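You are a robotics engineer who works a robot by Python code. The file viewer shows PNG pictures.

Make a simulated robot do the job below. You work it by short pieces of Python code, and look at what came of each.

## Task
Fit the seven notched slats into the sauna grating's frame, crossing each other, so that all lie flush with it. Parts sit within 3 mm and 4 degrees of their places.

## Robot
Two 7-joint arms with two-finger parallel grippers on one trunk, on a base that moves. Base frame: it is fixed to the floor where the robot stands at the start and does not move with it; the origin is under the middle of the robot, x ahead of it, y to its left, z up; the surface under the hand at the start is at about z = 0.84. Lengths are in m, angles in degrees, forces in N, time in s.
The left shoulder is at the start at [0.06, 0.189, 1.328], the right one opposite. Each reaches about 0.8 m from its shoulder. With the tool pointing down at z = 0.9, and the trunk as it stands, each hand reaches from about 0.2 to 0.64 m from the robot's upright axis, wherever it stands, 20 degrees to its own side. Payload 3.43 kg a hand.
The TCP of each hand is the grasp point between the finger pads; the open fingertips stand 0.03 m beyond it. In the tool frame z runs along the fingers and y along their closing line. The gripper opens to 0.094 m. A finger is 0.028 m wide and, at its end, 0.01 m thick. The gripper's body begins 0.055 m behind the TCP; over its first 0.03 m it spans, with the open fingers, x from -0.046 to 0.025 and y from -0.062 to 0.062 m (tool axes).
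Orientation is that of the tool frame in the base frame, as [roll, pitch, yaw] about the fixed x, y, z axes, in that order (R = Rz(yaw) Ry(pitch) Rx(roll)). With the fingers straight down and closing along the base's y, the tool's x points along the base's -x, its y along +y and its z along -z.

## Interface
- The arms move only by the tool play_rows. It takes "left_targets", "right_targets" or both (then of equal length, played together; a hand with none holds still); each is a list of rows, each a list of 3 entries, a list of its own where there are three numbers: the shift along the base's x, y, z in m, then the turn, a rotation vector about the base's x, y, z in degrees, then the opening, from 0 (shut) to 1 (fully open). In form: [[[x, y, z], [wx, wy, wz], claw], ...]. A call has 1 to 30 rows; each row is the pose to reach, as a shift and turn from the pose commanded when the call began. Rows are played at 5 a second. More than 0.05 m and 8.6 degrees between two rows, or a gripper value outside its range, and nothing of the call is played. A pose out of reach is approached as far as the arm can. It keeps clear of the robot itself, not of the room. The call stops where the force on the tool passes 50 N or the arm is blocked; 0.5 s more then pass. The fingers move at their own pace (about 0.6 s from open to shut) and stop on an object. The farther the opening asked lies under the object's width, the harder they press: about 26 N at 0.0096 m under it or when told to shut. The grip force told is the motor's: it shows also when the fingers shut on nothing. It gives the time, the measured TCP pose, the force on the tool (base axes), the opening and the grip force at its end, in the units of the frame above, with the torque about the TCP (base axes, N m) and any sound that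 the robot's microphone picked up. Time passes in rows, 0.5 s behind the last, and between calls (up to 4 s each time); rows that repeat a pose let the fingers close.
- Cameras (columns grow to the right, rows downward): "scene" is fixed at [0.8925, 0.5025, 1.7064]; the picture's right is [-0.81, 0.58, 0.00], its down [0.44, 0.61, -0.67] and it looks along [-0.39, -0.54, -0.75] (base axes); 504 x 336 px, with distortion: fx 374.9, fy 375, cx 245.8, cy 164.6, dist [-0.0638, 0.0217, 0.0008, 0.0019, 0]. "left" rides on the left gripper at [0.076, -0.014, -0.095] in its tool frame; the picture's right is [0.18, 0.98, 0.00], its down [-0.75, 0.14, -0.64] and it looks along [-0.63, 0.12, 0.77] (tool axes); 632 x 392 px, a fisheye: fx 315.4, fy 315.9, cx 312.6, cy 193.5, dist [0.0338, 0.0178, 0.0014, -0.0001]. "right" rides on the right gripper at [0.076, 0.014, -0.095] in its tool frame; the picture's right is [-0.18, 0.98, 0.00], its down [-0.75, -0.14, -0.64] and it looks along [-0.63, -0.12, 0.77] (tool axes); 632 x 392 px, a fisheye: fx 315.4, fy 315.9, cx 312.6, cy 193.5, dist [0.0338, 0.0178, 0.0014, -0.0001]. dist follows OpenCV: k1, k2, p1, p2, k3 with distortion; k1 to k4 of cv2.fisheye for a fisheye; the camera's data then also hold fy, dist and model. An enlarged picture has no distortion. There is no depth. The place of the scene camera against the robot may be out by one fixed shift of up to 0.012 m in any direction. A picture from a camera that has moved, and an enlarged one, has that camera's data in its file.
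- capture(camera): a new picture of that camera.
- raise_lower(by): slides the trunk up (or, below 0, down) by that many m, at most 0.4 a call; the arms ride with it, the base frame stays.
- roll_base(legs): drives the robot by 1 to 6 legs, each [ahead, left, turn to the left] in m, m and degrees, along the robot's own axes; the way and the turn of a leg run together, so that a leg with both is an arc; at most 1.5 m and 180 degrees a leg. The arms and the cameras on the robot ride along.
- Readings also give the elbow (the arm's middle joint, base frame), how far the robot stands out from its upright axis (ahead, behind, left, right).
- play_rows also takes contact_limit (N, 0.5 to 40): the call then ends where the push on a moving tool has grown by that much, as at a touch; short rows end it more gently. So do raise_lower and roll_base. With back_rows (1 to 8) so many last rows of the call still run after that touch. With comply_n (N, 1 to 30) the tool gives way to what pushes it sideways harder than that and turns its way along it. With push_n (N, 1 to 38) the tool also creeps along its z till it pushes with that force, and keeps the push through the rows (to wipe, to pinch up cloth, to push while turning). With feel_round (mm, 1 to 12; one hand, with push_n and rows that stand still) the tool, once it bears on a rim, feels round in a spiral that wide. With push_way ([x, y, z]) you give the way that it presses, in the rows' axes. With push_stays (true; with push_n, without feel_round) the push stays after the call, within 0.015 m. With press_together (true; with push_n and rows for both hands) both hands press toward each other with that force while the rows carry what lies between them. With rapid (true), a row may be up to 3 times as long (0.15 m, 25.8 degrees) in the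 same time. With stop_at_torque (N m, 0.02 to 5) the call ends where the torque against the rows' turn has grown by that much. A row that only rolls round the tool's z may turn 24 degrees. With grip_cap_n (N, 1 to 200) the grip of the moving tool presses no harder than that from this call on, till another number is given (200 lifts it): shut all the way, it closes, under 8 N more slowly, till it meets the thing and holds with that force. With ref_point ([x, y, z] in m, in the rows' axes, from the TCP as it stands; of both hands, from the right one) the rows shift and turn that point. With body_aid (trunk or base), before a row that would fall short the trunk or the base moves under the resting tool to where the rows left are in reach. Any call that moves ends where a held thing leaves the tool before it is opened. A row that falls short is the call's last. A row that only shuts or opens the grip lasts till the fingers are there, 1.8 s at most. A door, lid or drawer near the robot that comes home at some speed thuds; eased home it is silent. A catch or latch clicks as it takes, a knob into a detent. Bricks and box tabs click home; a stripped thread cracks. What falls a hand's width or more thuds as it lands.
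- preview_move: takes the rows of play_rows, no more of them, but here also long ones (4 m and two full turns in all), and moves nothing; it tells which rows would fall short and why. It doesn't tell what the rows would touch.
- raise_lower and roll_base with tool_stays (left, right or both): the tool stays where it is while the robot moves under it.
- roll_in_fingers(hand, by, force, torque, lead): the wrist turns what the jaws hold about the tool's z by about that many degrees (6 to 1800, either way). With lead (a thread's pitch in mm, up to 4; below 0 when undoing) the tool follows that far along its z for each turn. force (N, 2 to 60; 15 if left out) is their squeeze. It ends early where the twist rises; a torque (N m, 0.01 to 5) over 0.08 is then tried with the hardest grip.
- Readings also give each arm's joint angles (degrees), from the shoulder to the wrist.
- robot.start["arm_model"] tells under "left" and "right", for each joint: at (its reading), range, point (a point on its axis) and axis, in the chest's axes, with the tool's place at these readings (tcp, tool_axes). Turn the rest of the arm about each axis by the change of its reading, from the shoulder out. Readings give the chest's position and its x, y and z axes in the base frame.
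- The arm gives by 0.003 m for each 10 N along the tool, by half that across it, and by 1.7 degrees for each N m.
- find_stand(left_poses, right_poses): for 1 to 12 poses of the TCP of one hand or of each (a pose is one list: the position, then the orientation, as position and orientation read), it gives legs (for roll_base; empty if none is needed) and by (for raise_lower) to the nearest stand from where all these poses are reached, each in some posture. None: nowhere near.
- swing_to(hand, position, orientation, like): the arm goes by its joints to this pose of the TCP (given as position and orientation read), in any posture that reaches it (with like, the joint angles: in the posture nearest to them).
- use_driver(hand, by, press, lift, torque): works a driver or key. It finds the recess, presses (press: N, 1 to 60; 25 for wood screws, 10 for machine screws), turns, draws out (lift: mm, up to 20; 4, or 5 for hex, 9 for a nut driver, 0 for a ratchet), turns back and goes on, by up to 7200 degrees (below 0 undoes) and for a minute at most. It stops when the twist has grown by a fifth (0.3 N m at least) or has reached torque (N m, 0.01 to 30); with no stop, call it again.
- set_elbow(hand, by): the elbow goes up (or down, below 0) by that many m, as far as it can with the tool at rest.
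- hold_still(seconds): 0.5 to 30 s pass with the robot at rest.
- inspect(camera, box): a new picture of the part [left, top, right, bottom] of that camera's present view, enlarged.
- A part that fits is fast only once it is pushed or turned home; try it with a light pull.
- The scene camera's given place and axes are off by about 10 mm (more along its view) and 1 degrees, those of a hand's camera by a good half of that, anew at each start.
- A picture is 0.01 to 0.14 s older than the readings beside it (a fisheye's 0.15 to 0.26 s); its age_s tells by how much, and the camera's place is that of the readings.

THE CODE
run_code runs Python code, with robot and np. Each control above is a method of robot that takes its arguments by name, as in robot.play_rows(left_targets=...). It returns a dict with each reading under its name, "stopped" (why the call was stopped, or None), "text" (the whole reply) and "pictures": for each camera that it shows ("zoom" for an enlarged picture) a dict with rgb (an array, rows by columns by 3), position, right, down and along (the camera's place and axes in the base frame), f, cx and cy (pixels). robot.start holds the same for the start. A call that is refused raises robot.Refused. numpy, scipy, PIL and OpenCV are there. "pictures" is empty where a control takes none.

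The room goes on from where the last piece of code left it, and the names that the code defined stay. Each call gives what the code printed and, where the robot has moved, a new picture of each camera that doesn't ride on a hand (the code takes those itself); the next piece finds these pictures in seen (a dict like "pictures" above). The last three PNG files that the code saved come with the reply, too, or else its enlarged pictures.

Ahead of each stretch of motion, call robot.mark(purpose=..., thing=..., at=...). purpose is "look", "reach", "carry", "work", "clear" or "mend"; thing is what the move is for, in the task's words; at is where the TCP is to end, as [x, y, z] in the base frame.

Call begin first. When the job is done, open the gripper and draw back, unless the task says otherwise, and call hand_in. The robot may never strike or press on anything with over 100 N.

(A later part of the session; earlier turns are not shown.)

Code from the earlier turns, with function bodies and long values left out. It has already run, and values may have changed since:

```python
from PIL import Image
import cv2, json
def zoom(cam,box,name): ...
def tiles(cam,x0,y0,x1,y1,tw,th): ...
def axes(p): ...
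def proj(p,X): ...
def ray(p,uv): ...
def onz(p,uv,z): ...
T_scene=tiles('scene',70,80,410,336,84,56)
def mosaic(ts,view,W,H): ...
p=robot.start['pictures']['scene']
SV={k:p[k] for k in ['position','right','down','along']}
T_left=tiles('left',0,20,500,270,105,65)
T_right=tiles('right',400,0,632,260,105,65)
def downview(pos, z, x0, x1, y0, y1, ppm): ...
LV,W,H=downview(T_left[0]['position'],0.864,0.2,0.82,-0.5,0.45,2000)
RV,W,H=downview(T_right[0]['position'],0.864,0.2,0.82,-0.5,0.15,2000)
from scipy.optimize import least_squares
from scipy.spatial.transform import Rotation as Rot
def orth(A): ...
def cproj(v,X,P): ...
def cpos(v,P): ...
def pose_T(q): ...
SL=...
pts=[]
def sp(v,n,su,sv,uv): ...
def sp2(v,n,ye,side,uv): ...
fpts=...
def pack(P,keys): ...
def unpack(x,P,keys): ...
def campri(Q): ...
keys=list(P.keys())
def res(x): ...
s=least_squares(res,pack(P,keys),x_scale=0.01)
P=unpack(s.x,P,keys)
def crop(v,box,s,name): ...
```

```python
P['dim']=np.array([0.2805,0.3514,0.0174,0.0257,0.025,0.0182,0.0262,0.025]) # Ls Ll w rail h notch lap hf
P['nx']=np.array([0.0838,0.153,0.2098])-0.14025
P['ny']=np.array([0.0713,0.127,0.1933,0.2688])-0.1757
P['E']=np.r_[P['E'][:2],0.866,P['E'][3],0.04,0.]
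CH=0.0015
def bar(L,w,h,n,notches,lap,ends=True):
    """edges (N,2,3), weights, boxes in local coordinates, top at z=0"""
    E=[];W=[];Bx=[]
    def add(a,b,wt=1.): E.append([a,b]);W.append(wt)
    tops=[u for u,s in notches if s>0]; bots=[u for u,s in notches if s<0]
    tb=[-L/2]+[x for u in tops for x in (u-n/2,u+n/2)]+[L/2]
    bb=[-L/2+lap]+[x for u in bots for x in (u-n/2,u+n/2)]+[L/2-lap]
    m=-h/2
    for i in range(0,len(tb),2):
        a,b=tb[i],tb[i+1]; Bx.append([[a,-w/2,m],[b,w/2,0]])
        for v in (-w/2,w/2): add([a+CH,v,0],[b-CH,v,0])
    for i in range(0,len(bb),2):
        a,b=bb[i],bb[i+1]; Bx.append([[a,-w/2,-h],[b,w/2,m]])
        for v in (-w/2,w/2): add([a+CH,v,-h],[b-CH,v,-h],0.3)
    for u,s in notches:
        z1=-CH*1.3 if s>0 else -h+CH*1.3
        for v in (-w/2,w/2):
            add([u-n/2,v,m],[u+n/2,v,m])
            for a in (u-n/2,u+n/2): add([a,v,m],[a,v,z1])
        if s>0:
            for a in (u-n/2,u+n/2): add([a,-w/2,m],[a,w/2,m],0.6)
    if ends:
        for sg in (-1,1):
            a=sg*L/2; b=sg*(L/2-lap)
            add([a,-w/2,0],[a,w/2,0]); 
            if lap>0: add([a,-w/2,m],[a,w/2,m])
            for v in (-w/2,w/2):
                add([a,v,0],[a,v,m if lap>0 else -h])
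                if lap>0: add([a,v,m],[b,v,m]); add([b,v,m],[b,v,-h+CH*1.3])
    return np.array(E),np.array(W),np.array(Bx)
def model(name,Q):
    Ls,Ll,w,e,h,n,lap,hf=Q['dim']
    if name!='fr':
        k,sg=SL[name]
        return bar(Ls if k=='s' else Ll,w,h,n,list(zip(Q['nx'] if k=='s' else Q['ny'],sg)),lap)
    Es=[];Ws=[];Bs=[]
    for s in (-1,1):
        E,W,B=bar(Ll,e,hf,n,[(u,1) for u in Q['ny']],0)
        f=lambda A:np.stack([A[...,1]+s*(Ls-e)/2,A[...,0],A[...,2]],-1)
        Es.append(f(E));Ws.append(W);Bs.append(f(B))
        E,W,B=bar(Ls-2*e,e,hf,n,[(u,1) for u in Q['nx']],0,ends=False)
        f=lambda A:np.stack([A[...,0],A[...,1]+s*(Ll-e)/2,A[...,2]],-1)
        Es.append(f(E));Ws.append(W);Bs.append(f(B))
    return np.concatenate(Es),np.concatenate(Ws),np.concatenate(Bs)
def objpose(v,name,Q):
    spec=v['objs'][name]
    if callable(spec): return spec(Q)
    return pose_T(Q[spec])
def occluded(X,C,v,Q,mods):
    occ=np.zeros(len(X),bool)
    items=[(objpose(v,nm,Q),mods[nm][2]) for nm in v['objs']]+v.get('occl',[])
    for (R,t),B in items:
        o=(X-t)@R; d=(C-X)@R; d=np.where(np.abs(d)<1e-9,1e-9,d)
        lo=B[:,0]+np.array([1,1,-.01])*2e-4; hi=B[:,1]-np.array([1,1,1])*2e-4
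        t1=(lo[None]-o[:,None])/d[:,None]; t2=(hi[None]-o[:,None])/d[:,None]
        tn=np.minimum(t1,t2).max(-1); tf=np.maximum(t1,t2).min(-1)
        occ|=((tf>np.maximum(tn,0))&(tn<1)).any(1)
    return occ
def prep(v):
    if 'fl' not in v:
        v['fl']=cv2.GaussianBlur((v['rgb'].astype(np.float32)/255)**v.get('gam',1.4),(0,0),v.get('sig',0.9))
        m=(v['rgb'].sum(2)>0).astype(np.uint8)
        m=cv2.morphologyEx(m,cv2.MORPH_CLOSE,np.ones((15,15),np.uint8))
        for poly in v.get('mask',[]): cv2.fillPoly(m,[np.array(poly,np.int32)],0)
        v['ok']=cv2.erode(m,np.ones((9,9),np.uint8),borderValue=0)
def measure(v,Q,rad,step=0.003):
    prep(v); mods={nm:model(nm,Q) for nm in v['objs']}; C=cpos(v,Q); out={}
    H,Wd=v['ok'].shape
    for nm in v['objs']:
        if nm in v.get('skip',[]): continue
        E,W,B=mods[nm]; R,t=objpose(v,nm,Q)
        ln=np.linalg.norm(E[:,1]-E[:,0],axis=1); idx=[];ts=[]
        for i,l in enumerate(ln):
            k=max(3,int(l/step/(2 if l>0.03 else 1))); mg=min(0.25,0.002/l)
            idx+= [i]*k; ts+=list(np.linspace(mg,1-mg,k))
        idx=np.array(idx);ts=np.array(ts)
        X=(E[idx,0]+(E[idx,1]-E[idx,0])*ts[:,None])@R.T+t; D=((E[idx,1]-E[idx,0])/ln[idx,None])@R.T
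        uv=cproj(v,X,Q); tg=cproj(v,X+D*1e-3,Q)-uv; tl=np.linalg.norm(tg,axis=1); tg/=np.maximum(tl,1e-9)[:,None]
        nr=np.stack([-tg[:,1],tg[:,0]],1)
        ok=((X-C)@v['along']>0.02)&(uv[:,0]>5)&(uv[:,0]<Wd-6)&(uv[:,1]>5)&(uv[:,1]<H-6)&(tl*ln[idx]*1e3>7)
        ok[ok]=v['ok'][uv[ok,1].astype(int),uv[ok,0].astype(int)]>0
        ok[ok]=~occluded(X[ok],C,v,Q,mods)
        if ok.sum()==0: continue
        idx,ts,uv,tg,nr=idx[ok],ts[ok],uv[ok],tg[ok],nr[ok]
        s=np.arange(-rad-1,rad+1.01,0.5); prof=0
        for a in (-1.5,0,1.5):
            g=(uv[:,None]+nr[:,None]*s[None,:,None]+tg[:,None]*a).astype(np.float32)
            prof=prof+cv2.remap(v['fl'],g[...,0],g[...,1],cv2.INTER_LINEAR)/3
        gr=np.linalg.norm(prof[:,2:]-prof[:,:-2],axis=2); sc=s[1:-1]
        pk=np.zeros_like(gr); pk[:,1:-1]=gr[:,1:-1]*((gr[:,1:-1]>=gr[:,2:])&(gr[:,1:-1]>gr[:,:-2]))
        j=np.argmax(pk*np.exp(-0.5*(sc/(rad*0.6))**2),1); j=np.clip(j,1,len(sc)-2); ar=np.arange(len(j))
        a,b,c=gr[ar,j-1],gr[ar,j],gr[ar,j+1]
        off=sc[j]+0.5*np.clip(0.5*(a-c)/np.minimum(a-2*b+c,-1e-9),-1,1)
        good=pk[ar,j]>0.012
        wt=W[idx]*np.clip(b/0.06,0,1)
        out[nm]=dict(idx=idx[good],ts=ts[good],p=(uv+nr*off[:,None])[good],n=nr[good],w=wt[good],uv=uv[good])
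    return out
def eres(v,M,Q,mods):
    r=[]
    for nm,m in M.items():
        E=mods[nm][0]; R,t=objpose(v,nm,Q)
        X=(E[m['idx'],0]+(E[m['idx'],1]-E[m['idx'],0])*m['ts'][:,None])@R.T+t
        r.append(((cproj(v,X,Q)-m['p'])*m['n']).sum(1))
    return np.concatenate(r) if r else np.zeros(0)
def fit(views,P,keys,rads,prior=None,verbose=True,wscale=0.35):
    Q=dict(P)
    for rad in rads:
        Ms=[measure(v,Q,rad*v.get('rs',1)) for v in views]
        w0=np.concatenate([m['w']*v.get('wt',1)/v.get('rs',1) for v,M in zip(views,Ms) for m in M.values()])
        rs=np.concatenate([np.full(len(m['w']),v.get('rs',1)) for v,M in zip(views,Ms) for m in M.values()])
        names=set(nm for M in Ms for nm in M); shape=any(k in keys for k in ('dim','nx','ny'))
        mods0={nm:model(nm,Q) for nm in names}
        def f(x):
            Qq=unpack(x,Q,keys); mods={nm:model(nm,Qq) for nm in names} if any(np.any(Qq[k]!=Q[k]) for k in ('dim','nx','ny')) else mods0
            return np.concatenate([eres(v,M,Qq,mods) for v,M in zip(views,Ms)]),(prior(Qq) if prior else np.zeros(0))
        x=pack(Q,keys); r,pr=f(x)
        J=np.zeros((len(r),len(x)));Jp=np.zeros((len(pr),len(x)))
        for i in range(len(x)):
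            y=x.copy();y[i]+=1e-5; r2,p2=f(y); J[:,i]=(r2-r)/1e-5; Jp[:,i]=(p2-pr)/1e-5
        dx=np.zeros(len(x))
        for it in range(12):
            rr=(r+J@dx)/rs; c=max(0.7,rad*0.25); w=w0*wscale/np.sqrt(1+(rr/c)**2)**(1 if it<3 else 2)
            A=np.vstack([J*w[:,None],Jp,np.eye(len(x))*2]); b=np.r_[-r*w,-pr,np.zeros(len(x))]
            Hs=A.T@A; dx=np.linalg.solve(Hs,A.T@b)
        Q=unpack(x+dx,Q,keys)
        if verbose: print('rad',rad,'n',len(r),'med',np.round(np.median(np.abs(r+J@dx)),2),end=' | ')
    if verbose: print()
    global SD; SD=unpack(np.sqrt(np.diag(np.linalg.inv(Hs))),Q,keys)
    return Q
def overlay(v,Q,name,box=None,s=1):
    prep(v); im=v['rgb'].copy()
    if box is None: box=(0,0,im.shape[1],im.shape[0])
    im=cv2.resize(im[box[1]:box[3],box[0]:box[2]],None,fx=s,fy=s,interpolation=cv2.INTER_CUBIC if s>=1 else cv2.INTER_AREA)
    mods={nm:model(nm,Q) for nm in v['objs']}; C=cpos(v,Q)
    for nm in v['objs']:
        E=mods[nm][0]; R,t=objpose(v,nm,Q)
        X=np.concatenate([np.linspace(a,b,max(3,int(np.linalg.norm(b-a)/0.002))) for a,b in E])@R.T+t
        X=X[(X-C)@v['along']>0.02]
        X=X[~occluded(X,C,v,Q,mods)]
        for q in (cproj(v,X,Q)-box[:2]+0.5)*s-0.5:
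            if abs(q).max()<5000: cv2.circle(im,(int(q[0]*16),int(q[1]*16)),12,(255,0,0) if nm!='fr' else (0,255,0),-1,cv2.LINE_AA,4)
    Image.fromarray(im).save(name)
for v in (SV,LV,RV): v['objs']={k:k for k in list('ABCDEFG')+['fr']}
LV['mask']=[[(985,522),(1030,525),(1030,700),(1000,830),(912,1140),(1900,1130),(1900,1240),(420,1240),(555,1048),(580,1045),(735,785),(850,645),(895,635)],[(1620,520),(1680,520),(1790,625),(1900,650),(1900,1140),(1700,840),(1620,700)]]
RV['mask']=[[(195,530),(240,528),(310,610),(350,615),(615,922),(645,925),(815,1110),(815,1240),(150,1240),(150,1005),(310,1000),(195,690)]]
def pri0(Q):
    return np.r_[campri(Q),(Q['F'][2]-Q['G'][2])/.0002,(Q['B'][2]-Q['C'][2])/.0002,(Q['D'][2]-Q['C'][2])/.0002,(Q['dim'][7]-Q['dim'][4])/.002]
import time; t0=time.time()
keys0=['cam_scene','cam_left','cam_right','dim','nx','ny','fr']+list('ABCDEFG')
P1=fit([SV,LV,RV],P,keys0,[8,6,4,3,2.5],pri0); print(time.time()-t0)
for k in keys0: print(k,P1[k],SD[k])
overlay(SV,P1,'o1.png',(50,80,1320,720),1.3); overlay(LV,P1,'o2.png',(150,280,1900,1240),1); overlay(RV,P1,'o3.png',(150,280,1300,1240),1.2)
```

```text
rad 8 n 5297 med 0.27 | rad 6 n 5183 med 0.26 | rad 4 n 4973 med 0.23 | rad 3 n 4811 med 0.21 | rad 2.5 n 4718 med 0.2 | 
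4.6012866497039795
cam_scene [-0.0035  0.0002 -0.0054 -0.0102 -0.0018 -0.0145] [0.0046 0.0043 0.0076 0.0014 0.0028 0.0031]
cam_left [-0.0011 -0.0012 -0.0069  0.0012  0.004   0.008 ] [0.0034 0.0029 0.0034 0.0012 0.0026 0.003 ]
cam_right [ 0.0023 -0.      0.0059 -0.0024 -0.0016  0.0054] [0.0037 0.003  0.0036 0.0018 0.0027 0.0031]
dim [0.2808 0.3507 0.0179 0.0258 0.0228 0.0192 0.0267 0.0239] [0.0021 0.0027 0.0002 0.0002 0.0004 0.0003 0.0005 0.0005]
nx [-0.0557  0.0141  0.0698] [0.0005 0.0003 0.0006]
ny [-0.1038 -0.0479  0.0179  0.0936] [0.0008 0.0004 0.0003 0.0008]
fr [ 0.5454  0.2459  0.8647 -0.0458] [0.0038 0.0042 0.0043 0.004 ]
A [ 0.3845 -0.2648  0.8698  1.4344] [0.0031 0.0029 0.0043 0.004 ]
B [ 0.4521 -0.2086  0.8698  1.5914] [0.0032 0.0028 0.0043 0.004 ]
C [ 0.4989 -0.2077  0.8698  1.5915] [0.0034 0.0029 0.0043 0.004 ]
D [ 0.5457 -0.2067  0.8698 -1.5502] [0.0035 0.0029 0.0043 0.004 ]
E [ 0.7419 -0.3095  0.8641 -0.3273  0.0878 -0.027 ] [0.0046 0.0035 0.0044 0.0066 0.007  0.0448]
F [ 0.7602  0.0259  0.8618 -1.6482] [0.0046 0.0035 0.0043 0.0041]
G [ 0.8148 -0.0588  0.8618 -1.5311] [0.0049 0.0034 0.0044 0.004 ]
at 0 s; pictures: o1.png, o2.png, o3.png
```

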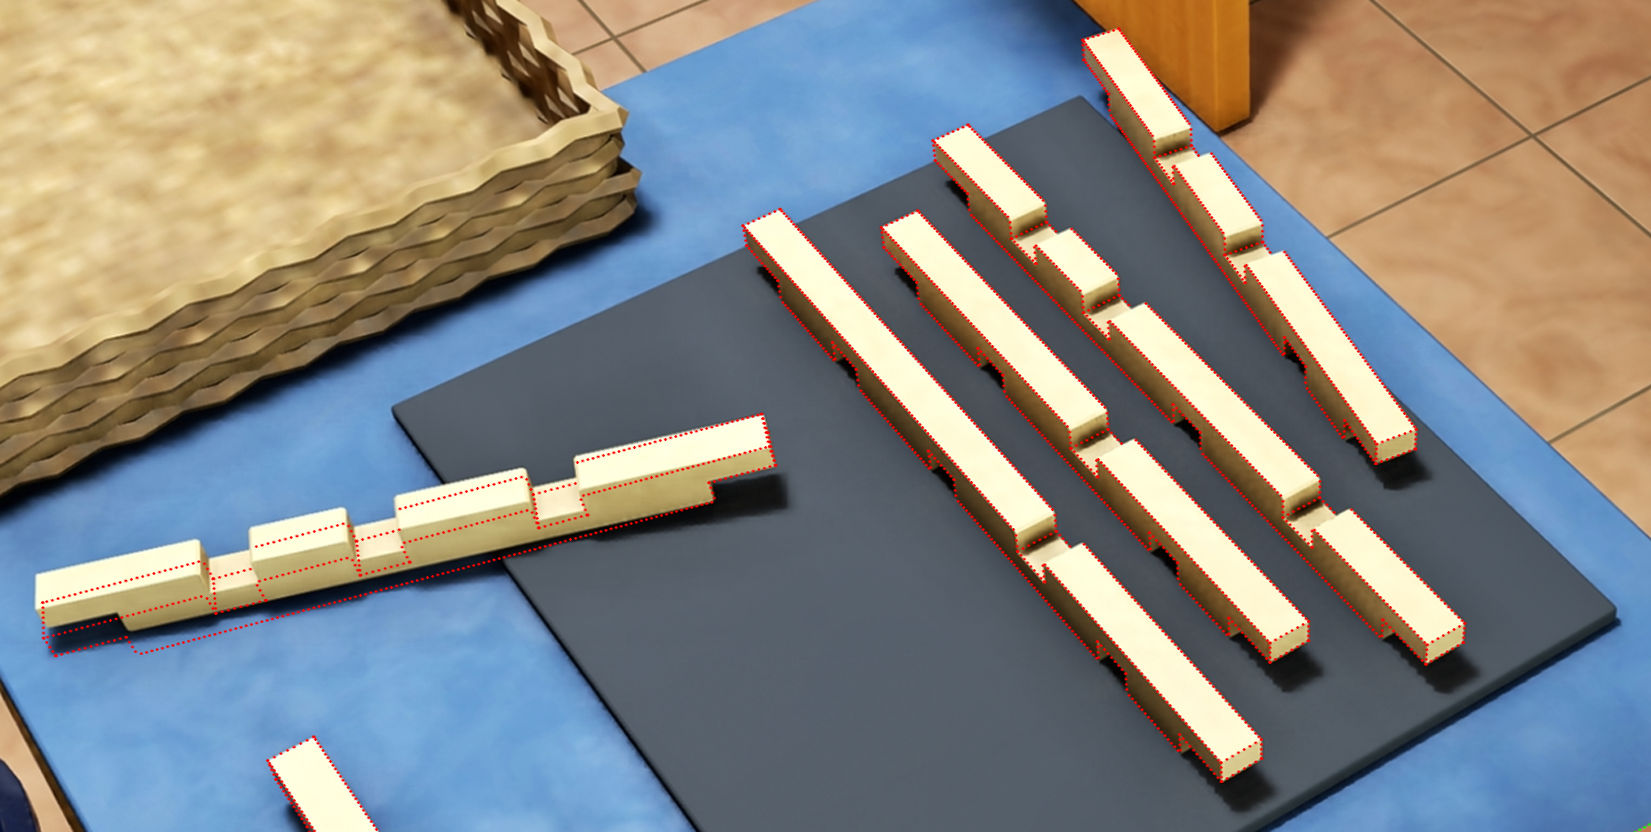

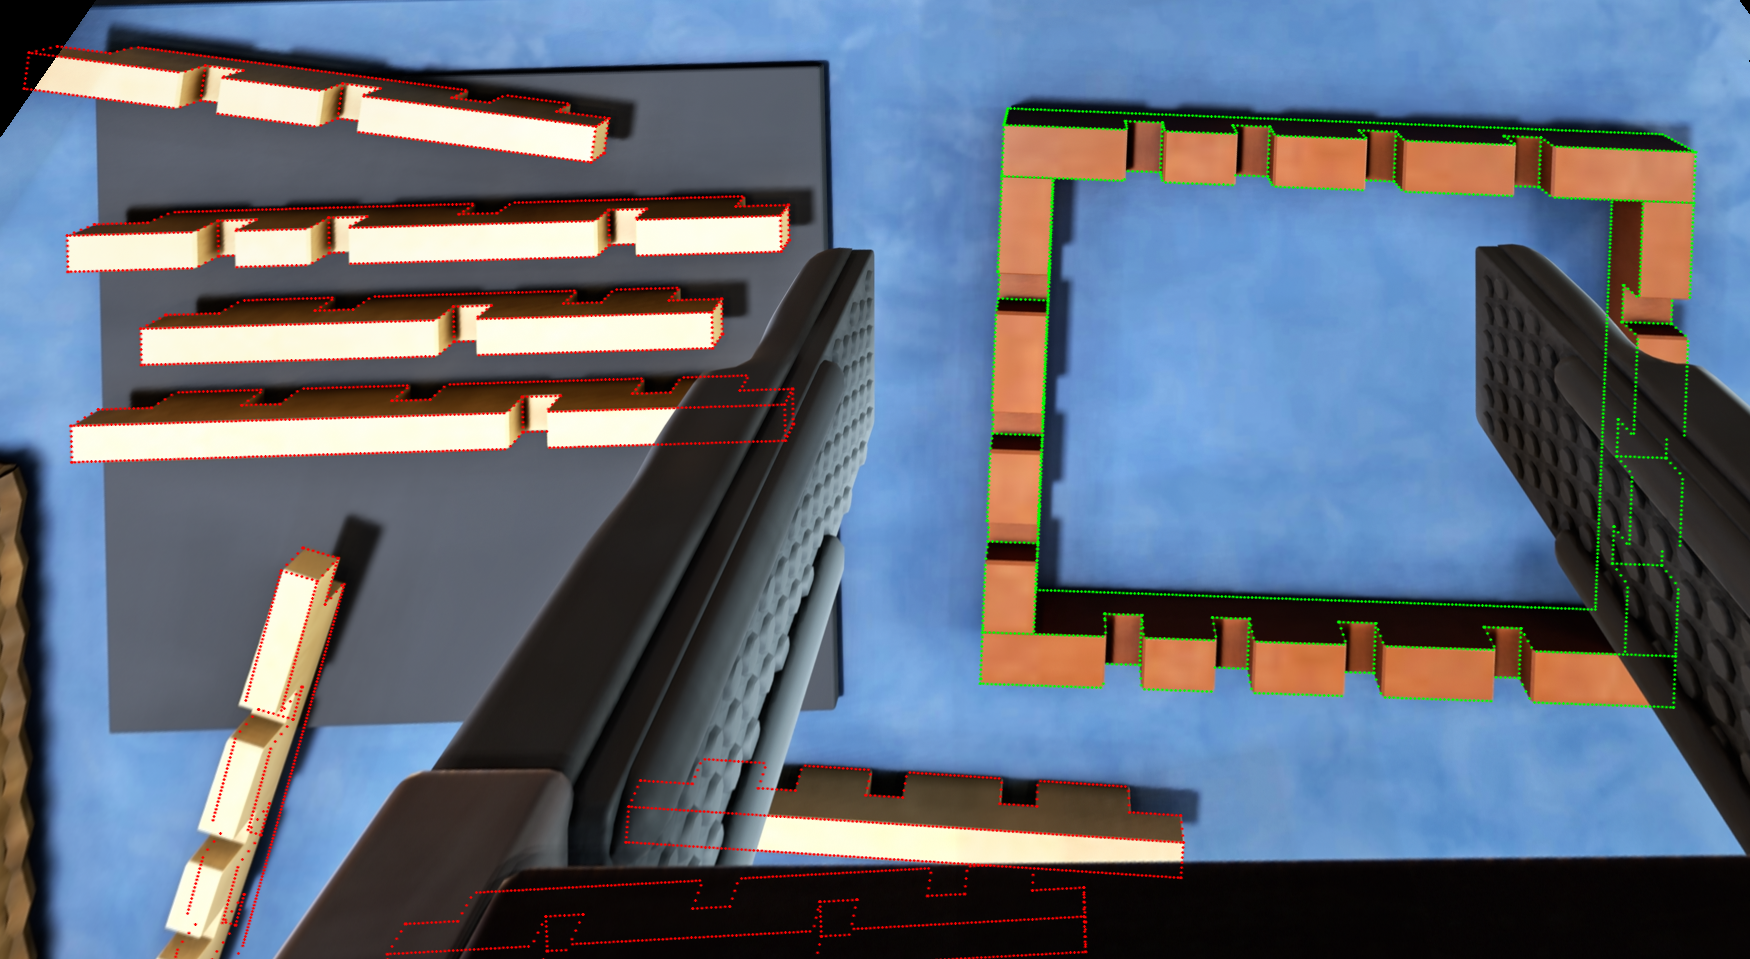

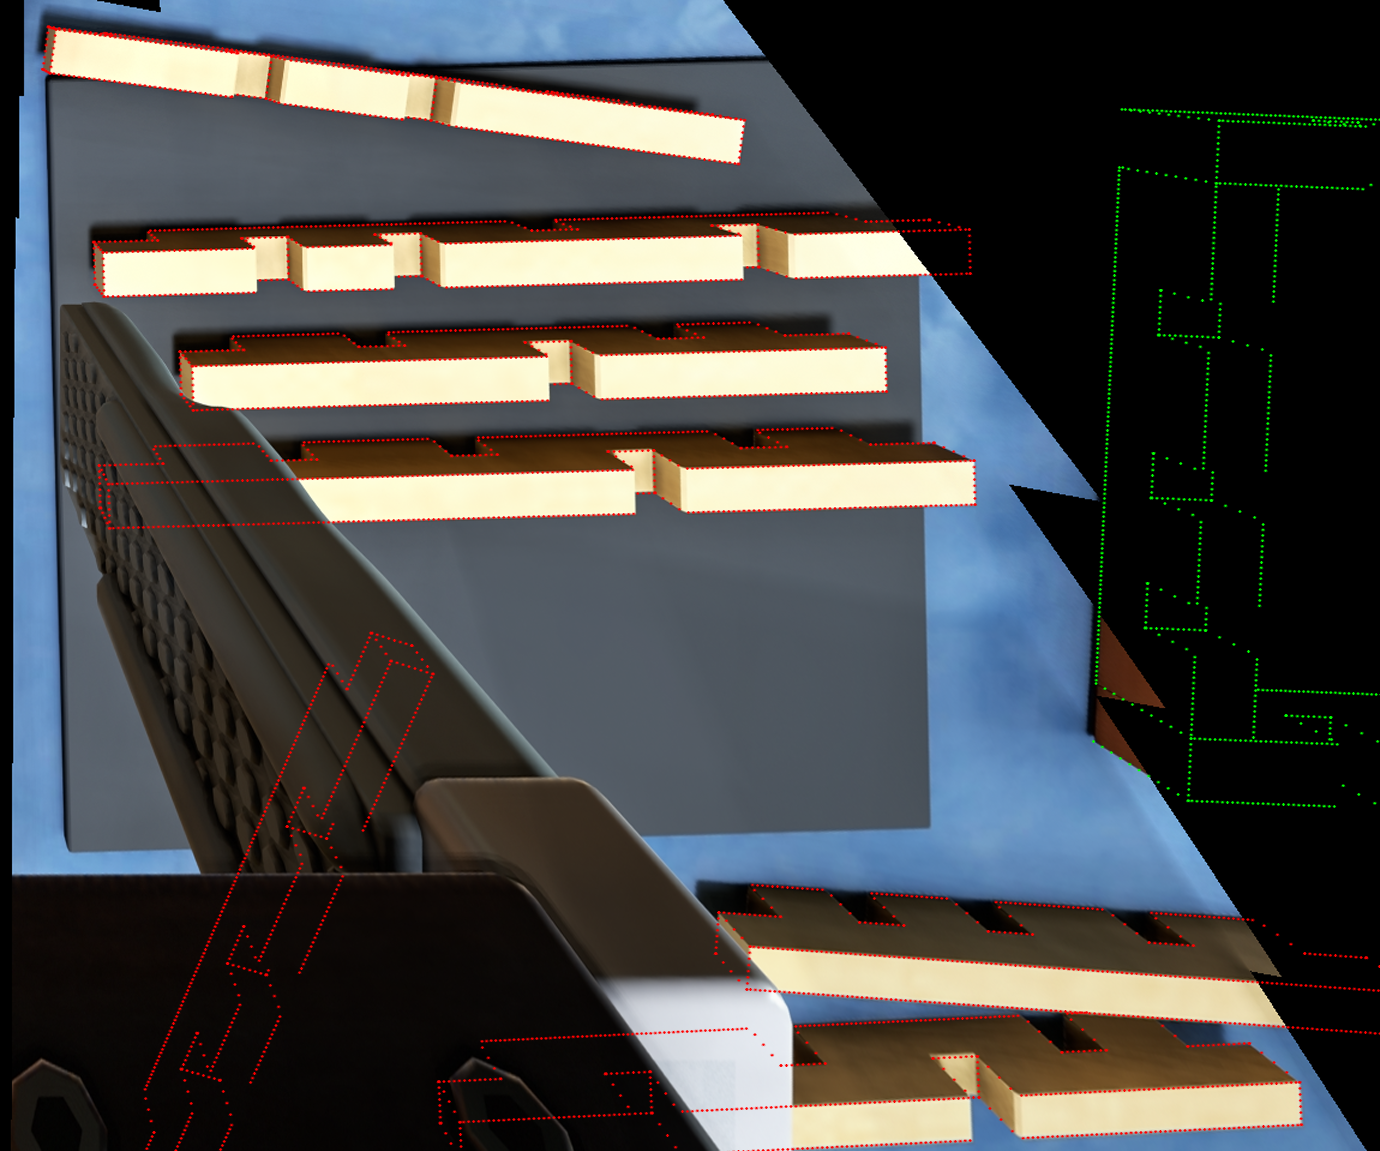

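```python
def bar(L,w,h,n,notches,lap,ends=True,m=None):
    E=[];W=[];Bx=[]
    def add(a,b,wt=1.): E.append([a,b]);W.append(wt)
    tops=[u for u,s in notches if s>0]; bots=[u for u,s in notches if s<0]
    tb=[-L/2]+[x for u in tops for x in (u-n/2,u+n/2)]+[L/2]
    bb=[-L/2+lap]+[x for u in bots for x in (u-n/2,u+n/2)]+[L/2-lap]
    m=-h/2 if m is None else m
    for i in range(0,len(tb),2):
        a,b=tb[i],tb[i+1]; Bx.append([[a,-w/2,m],[b,w/2,0]])
        for v in (-w/2,w/2): add([a+CH,v,0],[b-CH,v,0])
    for i in range(0,len(bb),2):
        a,b=bb[i],bb[i+1]; Bx.append([[a,-w/2,-h],[b,w/2,m]])
        for v in (-w/2,w/2): add([a+CH,v,-h],[b-CH,v,-h],0.3)
    for u,s in notches:
        z1=-CH*1.3 if s>0 else -h+CH*1.3
        for v in (-w/2,w/2):
            add([u-n/2,v,m],[u+n/2,v,m])
            for a in (u-n/2,u+n/2): add([a,v,m],[a,v,z1])
        if s>0:
            for a in (u-n/2,u+n/2): add([a,-w/2,m],[a,w/2,m],0.6)
    if ends:
        for sg in (-1,1):
            a=sg*L/2; b=sg*(L/2-lap)
            add([a,-w/2,0],[a,w/2,0]); 
            if lap>0: add([a,-w/2,m],[a,w/2,m])
            for v in (-w/2,w/2):
                add([a,v,0],[a,v,m if lap>0 else -h])
                if lap>0: add([a,v,m],[b,v,m]); add([b,v,m],[b,v,-h+CH*1.3])
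    return np.array(E),np.array(W),np.array(Bx)
def model(name,Q):
    Ls,Ll,w,e,h,n,lap,hf,df,nf,dl=Q['dim']
    if name!='fr':
        k,sg=SL[name]
        return bar((Ls if k=='s' else Ll)+dl,w,h,n,list(zip(Q['nx'] if k=='s' else Q['ny'],sg)),lap)
    Es=[];Ws=[];Bs=[]
    for s in (-1,1):
        E,W,B=bar(Ll,e,hf,nf,[(u,1) for u in Q['ny']],0,m=-df)
        f=lambda A:np.stack([A[...,1]+s*(Ls-e)/2,A[...,0],A[...,2]],-1)
        Es.append(f(E));Ws.append(W);Bs.append(f(B))
        E,W,B=bar(Ls-2*e,e,hf,nf,[(u,1) for u in Q['nx']],0,ends=False,m=-df)
        f=lambda A:np.stack([A[...,0],A[...,1]+s*(Ll-e)/2,A[...,2]],-1)
        Es.append(f(E));Ws.append(W);Bs.append(f(B))
    return np.concatenate(Es),np.concatenate(Ws),np.concatenate(Bs)
P1['dim']=np.r_[P1['dim'][:7],0.026,0.012,0.0192,0.]
P1['E']=np.array([0.7415,-0.3085,0.870,-0.314,0,0.])
def pri0(Q):
    return np.r_[campri(Q),(Q['F'][2]-Q['G'][2])/.0002,(Q['B'][2]-Q['C'][2])/.0002,(Q['D'][2]-Q['C'][2])/.0002,Q['E'][5]/.01]
P2=fit([SV,LV,RV],P1,keys0,[8,6,4,3,2.5,2.5],pri0)
for k in keys0: print(k,P2[k],SD[k])
overlay(SV,P2,'o1.png',(50,80,1320,720),1.3)
import inspect as _i
for nm,pos,yaw in [('E',(0.73,-0.305),-18),('G',(0.815,-0.05),92),('F',(0.76,0.03),86)]:
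    for hand in ('left','right'):
        for yy in (0,180):
            try:
                r=robot.find_stand(**{hand+'_poses':[[pos[0],pos[1],0.875,180,0,yaw+yy]]})
                print(nm,hand,yaw+yy,r['text'])
            except Exception as e: print(nm,hand,repr(e))
```

```text
rad 8 n 5276 med 0.26 | rad 6 n 5283 med 0.26 | rad 4 n 5155 med 0.23 | rad 3 n 5034 med 0.21 | rad 2.5 n 4946 med 0.2 | rad 2.5 n 4949 med 0.2 | 
cam_scene [-0.0033  0.0003 -0.005  -0.0099 -0.0019 -0.0145] [0.0046 0.0043 0.0077 0.0014 0.0029 0.0031]
cam_left [-0.001  -0.0012 -0.0068  0.0012  0.0037  0.008 ] [0.0034 0.0029 0.0034 0.0013 0.0027 0.003 ]
cam_right [ 0.0022  0.      0.0059 -0.0022 -0.0015  0.0054] [0.0037 0.003  0.0036 0.002  0.0027 0.0031]
dim [0.2806 0.3505 0.0179 0.0257 0.0227 0.0192 0.0266 0.0259 0.012  0.0191 0.0002] [0.0022 0.0027 0.0002 0.0002 0.0003 0.0004 0.0005 0.0011 0.0002 0.0003 0.0005]
nx [-0.0557  0.014   0.0698] [0.0005 0.0003 0.0006]
ny [-0.1037 -0.0479  0.0179  0.0936] [0.0008 0.0004 0.0003 0.0008]
fr [ 0.5453  0.2458  0.8648 -0.0458] [0.0038 0.0042 0.0043 0.004 ]
A [ 0.3844 -0.2649  0.8699  1.4344] [0.0031 0.0029 0.0043 0.004 ]
B [ 0.452  -0.2086  0.8699  1.5914] [0.0032 0.0028 0.0043 0.004 ]
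C [ 0.4988 -0.2077  0.8699  1.5915] [0.0034 0.0029 0.0043 0.004 ]
D [ 0.5456 -0.2068  0.8699 -1.5502] [0.0036 0.0029 0.0043 0.004 ]
E [ 0.7405 -0.3127  0.8682 -0.3548  0.0577 -0.002 ] [0.0046 0.0034 0.0043 0.005  0.0035 0.0087]
F [ 0.76    0.0258  0.8619 -1.6482] [0.0046 0.0035 0.0043 0.0041]
G [ 0.8146 -0.0589  0.8619 -1.5311] [0.0049 0.0034 0.0043 0.004 ]
E left -18 legs: [[0.075, -0.15, 0.0], [0.0, 0.0, -90.0]]
by: -0.2
E left 162 legs: [[0.075, -0.15, 0.0], [0.0, 0.0, -90.0]]
by: -0.2
E right -18 legs: [[0.075, -0.3, 0.0], [0.0, 0.0, 90.0]]
by: -0.2
E right 162 legs: [[0.075, -0.3, 0.0], [0.0, 0.0, 90.0]]
by: -0.2
G left 92 legs: None
by: None
G left 272 legs: None
by: None
G right 92 legs: None
by: None
G right 272 legs: None
by: None
F left 86 legs: [[0.075, 0.075, 0.0], [0.0, 0.0, -90.0]]
by: -0.2
F left 266 legs: [[0.075, 0.075, 0.0], [0.0, 0.0, -90.0]]
by: -0.2
F right 86 legs: [[0.075, 0.0, 0.0], [0.0, 0.0, 90.0]]
by: -0.2
F right 266 legs: [[0.075, 0.0, 0.0], [0.0, 0.0, 90.0]]
by: -0.2
at 0 s; pictures: scene, o1.png
```

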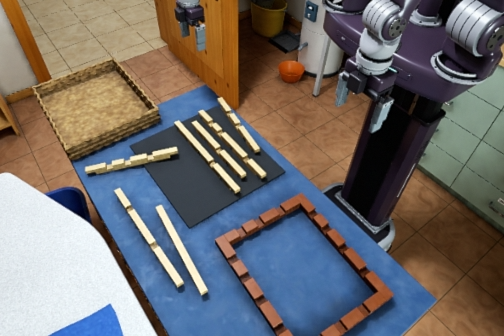

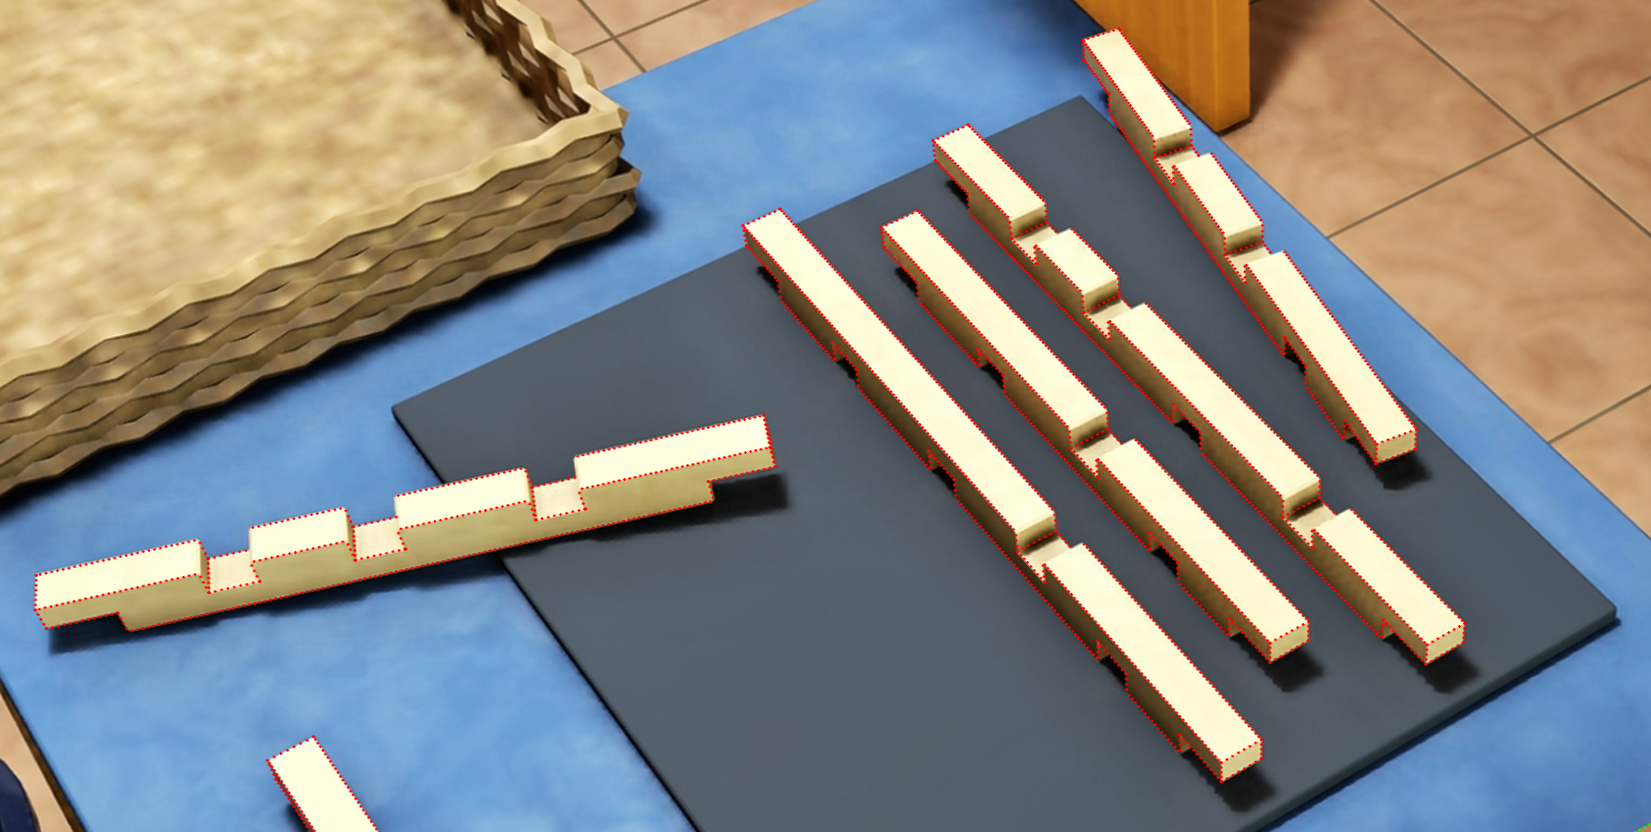

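```python
P=P2
def cray(v,uv,Q):
    c=Q['cam_'+v['cam']]; d=ray(v,np.array(uv,float))@v['Rn'].T@Rot.from_rotvec(c[3:6]).as_matrix().T@v['Rn']
    return cpos(v,Q),d
def conz(v,uv,z,Q=None):
    o,d=cray(v,uv,Q or P); return o+d*((z-o[2])/d[...,2])[...,None]
print('table edge',conz(LV,[(260,287),(1850,243)],0.839), conz(SV,[(815,27),(2050,1175),(0,510),(590,1555)],0.839))
print('legs',conz(LV,[(810,183),(1455,160)],0.0))
print('door',conz(SV,[(990,182),(1012,170),(795,0)],0.0))
print('basket',conz(SV,[(540,240),(0,482)],0.839),conz(SV,[(530,165)],0.9))
for z in (0.08,0.14,0.2): print('base',z,conz(SV,[(1510,660),(1550,628),(1600,615),(1640,615),(1945,845),(1960,910),(1945,970),(1910,1025)],z))
T_base=tiles('scene',290,0,504,280,107,70)
BV={k:p[k] for k in ['position','right','down','along']}
BV.update(f=1500.,cx=(245.8-290)*4,cy=164.6*4,cam='scene',Rn=SV['Rn'])
BV['rgb']=mosaic(T_base,BV,900,1150)
im=BV['rgb'].copy()
for z,col in ((0.1,(255,0,0)),):
    for r_ in (0.2,0.23,0.26):
        a=np.linspace(0,2*np.pi,120); 
        for q in cproj(BV,np.c_[r_*np.cos(a),r_*np.sin(a),a*0+z],P): cv2.circle(im,(int(q[0]),int(q[1])),1,col,-1)
Image.fromarray(im).save('BV.png')
```

```text
table edge [[ 0.3412 -0.3986  0.839 ]
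 [ 0.3222  0.4498  0.839 ]] [[ 0.3458 -0.5328  0.839 ]
 [ 0.3266  0.4133  0.839 ]
 [ 0.8977 -0.4218  0.839 ]
 [ 0.8847  0.2028  0.839 ]]
legs [[ 0.3714 -0.5269  0.    ]
 [ 0.3403  0.4691  0.    ]]
door [[-0.2006 -1.1655  0.    ]
 [-0.2335 -1.1686  0.    ]
 [-0.1934 -1.5929  0.    ]]
basket [[ 0.5786 -0.4507  0.839 ]
 [ 0.8915 -0.4409  0.839 ]] [[ 0.5778 -0.4423  0.9   ]]
base 0.08 [[-0.1688 -0.2697  0.08  ]
 [-0.2245 -0.2762  0.08  ]
 [-0.2733 -0.261   0.08  ]
 [-0.3038 -0.2398  0.08  ]
 [-0.3391  0.0896  0.08  ]
 [-0.2991  0.1395  0.08  ]
 [-0.2442  0.1701  0.08  ]
 [-0.1816  0.1873  0.08  ]]
base 0.14 [[-0.1295 -0.2413  0.14  ]
 [-0.1832 -0.2475  0.14  ]
 [-0.2302 -0.2328  0.14  ]
 [-0.2596 -0.2124  0.14  ]
 [-0.2936  0.1048  0.14  ]
 [-0.255   0.1529  0.14  ]
 [-0.2021  0.1823  0.14  ]
 [-0.1419  0.1989  0.14  ]]
base 0.2 [[-0.0903 -0.2128  0.2   ]
 [-0.1419 -0.2188  0.2   ]
 [-0.1871 -0.2047  0.2   ]
 [-0.2154 -0.1851  0.2   ]
 [-0.2481  0.1201  0.2   ]
 [-0.211   0.1663  0.2   ]
 [-0.1601  0.1946  0.2   ]
 [-0.1022  0.2105  0.2   ]]
at 0 s; pictures: BV.png
```

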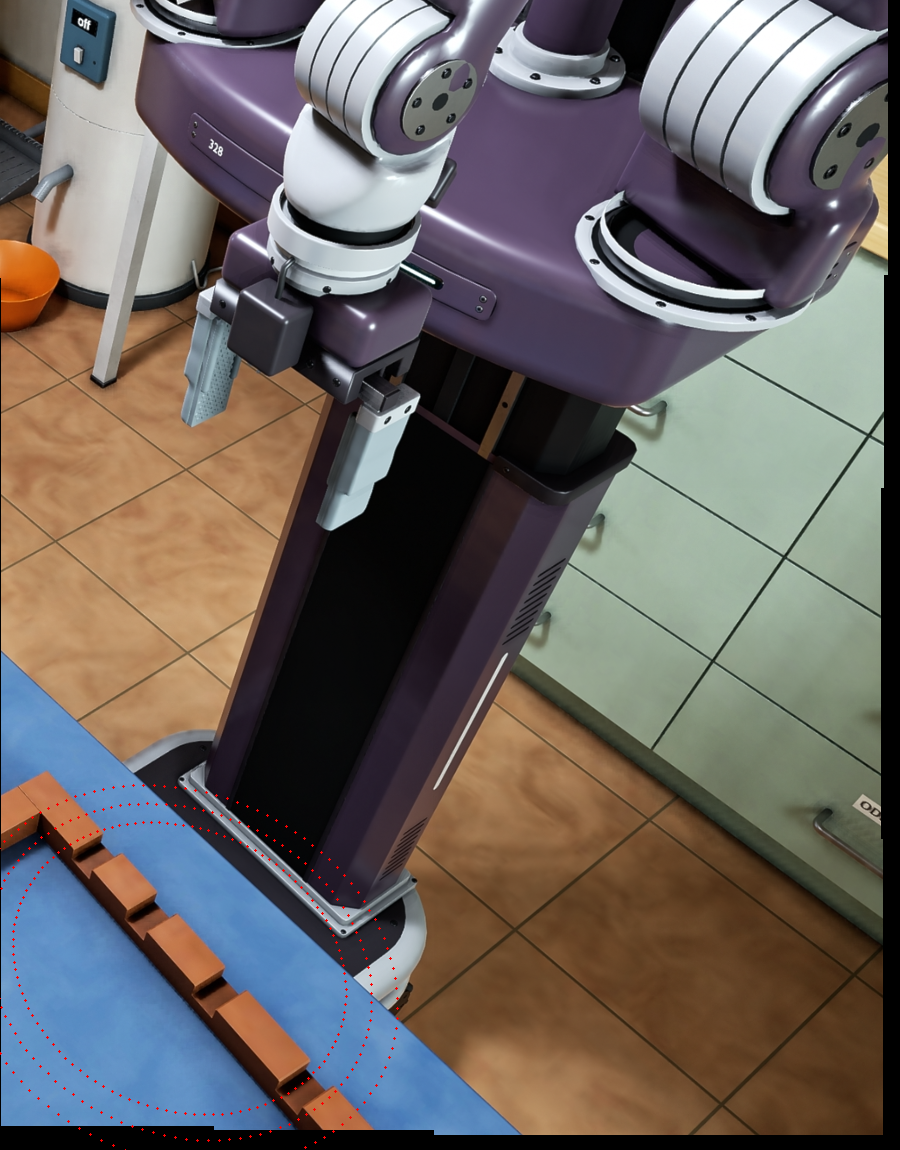

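```python
print('leg',conz(BV,[(103,380)],0.0),'heater',conz(BV,[(140,305),(215,275)],0.0),'cab',conz(BV,[(520,680),(880,950)],0.0),'bowl',conz(BV,[(20,325)],0.0))
for x in (0.58,0.62,0.64,0.66,0.68,0.70,0.72,0.74,0.76,0.78,0.80):
    r=robot.find_stand(left_poses=[[x,0.1,0.875,180,0,180]])
    r2=robot.find_stand(left_poses=[[x,0.1,0.875,180,0,180],[0.535,0.34,0.875,180,0,180],[0.4,-0.2,0.875,180,0,180]])
    print(x,r['text'].replace('\n',' '),'||',r2['text'].replace('\n',' '))
r=robot.preview_move(left_targets=[[[0.26,0.06,-0.31],[0,0,0],1]])
print(r['text'])
for x in (0.59,0.60,0.61,0.62):
    r=robot.preview_move(left_targets=[[[x-0.3247,0.06,-0.23],[0,0,0],1]]); print(x,r['text'])
```

```text
leg [[-0.7776 -0.9739  0.    ]] heater [[-0.9902 -1.1042  0.    ]
 [-1.1796 -1.0937  0.    ]] cab [[-0.8116 -0.0821  0.    ]
 [-0.8171  0.4834  0.    ]] bowl [[-0.7596 -1.1858  0.    ]]
0.58 legs: [[0.075, 0.0, 0.0]] by: -0.1 || legs: [[0.075, 0.0, 0.0]] by: -0.2
0.62 legs: [[0.0, 0.0, -30.0]] by: -0.2 || legs: [[0.075, -0.075, 0.0]] by: -0.2
0.64 legs: [[0.0, 0.0, -60.0]] by: -0.1 || legs: [[0.075, -0.075, 0.0]] by: -0.2
0.66 legs: [[0.0, 0.0, -60.0]] by: -0.2 || legs: [[0.075, -0.075, 0.0]] by: -0.2
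0.68 legs: [[0.0, 0.0, -60.0]] by: -0.2 || legs: [[0.0, 0.0, -60.0]] by: -0.2
0.7 legs: [[0.075, 0.075, 0.0], [0.0, 0.0, -90.0]] by: -0.1 || legs: [[0.0, 0.0, -60.0]] by: -0.2
0.72 legs: [[0.075, 0.075, 0.0], [0.0, 0.0, -90.0]] by: -0.2 || legs: [[0.0, 0.0, -60.0]] by: -0.2
0.74 legs: [[0.075, 0.15, 0.0], [0.0, 0.0, -90.0]] by: -0.2 || legs: [[0.0, 0.0, -60.0]] by: -0.2
0.76 legs: [[0.075, 0.15, 0.0], [0.0, 0.0, -90.0]] by: -0.2 || legs: [[0.075, 0.225, 0.0], [0.0, 0.0, -90.0]] by: -0.2
0.78 legs: [[0.075, 0.15, 0.0], [0.0, 0.0, -90.0]] by: -0.2 || legs: [[0.075, 0.225, 0.0], [0.0, 0.0, -90.0]] by: -0.2
0.8 legs: None by: None || legs: [[0.075, 0.225, 0.0], [0.0, 0.0, -90.0]] by: -0.2
every row is in reach
0.59 every row is in reach
0.6 every row is in reach
0.61 every row is in reach
0.62 every row is in reach
at 0 s; pictures: scene
```

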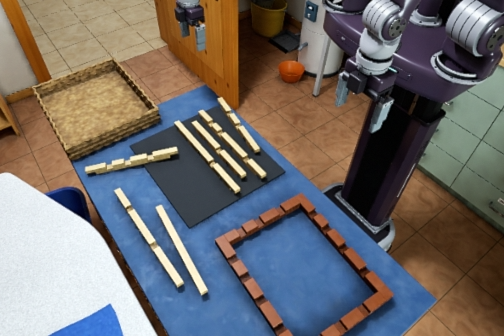

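```python
p0=np.array(robot.start['left_position'])
for z in (0.90,0.95,1.0,1.05):
    for x in (0.615,0.62,0.625,0.63,0.635,0.64,0.65):
        r=robot.preview_move(left_targets=[[list(np.array([x,0.189,z])-p0),[0,0,0],1]])
        if 'every' not in r['text']: print(z,x,r['text']); break
sh=np.array([0.059,0.189])
for az in (120,124,127,129,132):
    rows=[]
    for a in np.linspace(0,az,8):
        q=np.r_[sh+0.4*np.array([np.cos(np.radians(a)),np.sin(np.radians(a))]),1.0]
        rows.append([list(q-p0),[0,0,a*0.7],1])
    print(az,robot.preview_move(left_targets=rows)['text'])
for d in (0.28,0.25,0.22,0.2):
  for az in (0,20):
    for z in (0.95,1.05):
        q=np.r_[sh+d*np.array([np.cos(np.radians(az)),np.sin(np.radians(az))]),z]
        print(d,az,z,robot.preview_move(left_targets=[[list(q-p0),[0,0,0],1]])['text'])
```

```text
0.9 0.615 left hand would fall short: row 1 (row 1: joint 6 at its end (1 is at the shoulder); short by 0.006 m and 0.0 degrees; the last pose is in reach with the trunk moved by -0.05 m; with body_aid the robot looks for a place from which the rows are in reach)
0.95 0.625 left hand would fall short: row 1 (row 1: joint 6 at its end (1 is at the shoulder); short by 0.005 m and 0.0 degrees; the last pose is in reach with the trunk moved by -0.05 m; with body_aid the robot looks for a place from which the rows are in reach)
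1.0 0.63 left hand would fall short: row 1 (row 1: joint 6 at its end (1 is at the shoulder); short by 0.007 m and 0.0 degrees; no clear posture reaches the last pose from here; it does with the base 0.1 m ahead and 0.0 to the left; it does with the tool turned by [11.0, -11.0, 0.0] degrees about the base axes; with body_aid the robot looks for a place from which the rows are in reach)
1.05 0.625 left hand would fall short: row 1 (row 1: joint 6 at its end (1 is at the shoulder); short by 0.007 m and 0.0 degrees; the last pose is in reach with the trunk moved by 0.05 m; with body_aid the robot looks for a place from which the rows are in reach)
120 every row is in reach
124 every row is in reach
127 every row is in reach
129 every row is in reach
132 left hand would fall short: row 8 (row 8: joint 1 at its end (1 is at the shoulder); short by 0.017 m and 2.0 degrees; no clear posture reaches the last pose from here; it does with the base -0.1 m ahead and 0.0 to the left; it does with the tool turned by [-15.0, -1.0, 0.0] degrees about the base axes; with body_aid the robot looks for a place from which the rows are in reach)
0.28 0 0.95 every row is in reach
0.28 0 1.05 every row is in reach
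0.28 20 0.95 every row is in reach
0.28 20 1.05 every row is in reach
0.25 0 0.95 every row is in reach
0.25 0 1.05 every row is in reach
0.25 20 0.95 every row is in reach
0.25 20 1.05 every row is in reach
0.22 0 0.95 every row is in reach
0.22 0 1.05 every row is in reach
0.22 20 0.95 every row is in reach
0.22 20 1.05 every row is in reach
0.2 0 0.95 every row is in reach
0.2 0 1.05 left hand would fall short: row 1 (row 1: the arm would meet the robot's body; short by 0.018 m and 0.0 degrees; the last pose is in reach with the trunk moved by 0.05 m; with body_aid the robot looks for a place from which the rows are in reach)
0.2 20 0.95 every row is in reach
0.2 20 1.05 left hand would fall short: row 1 (row 1: the arm would meet the robot's body; short by 0.05 m and 0.0 degrees; another posture of the arm reaches the last pose; with body_aid the robot looks for a place from which the rows are in reach)
at 0 s; pictures: scene
```

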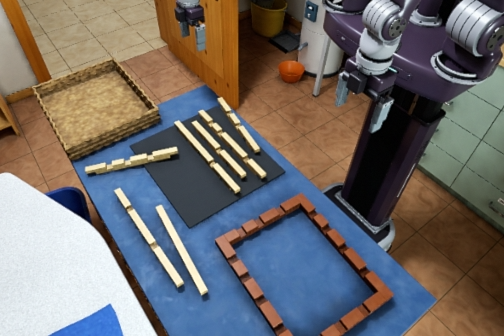

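```python
import pickle
robot.mark(purpose='reach',thing='first slat (three notches on top)',at=[0.224,-0.269,1.184])
r=robot.roll_base(legs=[[0,0,-72]])
print(r['text'])
T_base=tiles('scene',250,110,440,280,95,63)
BV2=dict(BV); BV2.pop('fl',None); BV2.update(f=1900.,cx=(245.8-250)*5,cy=(164.6-110)*5)
BV2['rgb']=mosaic(T_base,BV2,980,880)
im=BV2['rgb'].copy()
bx,by,hd=r['robot x, y, heading']
Rb=Rot.from_euler('z',hd,degrees=True).as_matrix()
def rrect(xf,xr,hw,rc,z):
    o=[]
    for cx_,cy_,a0 in ((xf-rc,hw-rc,0),(xr+rc,hw-rc,90),(xr+rc,-hw+rc,180),(xf-rc,-hw+rc,270)):
        for a in np.radians(np.linspace(a0,a0+90,10)): o.append([cx_+rc*np.cos(a),cy_+rc*np.sin(a),z])
    return np.array(o)
q=cproj(BV2,rrect(0.23,-0.23,0.21,0.08,0.18)@Rb.T+[bx,by,0],P)
cv2.polylines(im,[q.astype(np.int32)],True,(255,0,0),1)
Image.fromarray(im).save('BV.png')
```

```text
clock: 3.4
left_position: [0.2201, -0.2733, 1.1847]
left_orientation: [179.8, -0.1, 107.1]
left_ft_force: [-0.4, 0.9, -0.6]
left_ft_torque: [-0.01, -0.02, 0.02]
left_width: 0.0941
left_finger_force: 0.0
left_joint angles: [-12.4, 7.6, 16.7, 129.0, -0.1, 26.8, 12.5]
left_elbow: [0.2067, -0.121, 1.6166]
right_position: [-0.3612, -0.5302, 1.0843]
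right_orientation: [179.9, -0.1, 107.1]
right_ft_force: [0.8, 0.1, -0.9]
right_ft_torque: [-0.01, 0.01, 0.01]
right_width: 0.094
right_finger_force: 0.0
right_joint angles: [42.6, 45.6, 15.2, 82.0, 0.1, 37.3, -42.7]
right_elbow: [-0.2802, -0.3572, 1.4856]
trunk travel left (down, up): [-0.9, 0.09]
robot x, y, heading: [0.0018, 0.0013, -73.0]
stands out: [0.455, 0.264, 0.266, 0.564]
chest position: [-0.0017, -0.0015, 1.3284]
chest axes: [[0.2938, -0.9559, -0.0011], [0.9559, 0.2938, 0.0015], [-0.0011, -0.0015, 1.0]]
at 3 s; pictures: scene, BV.png
```

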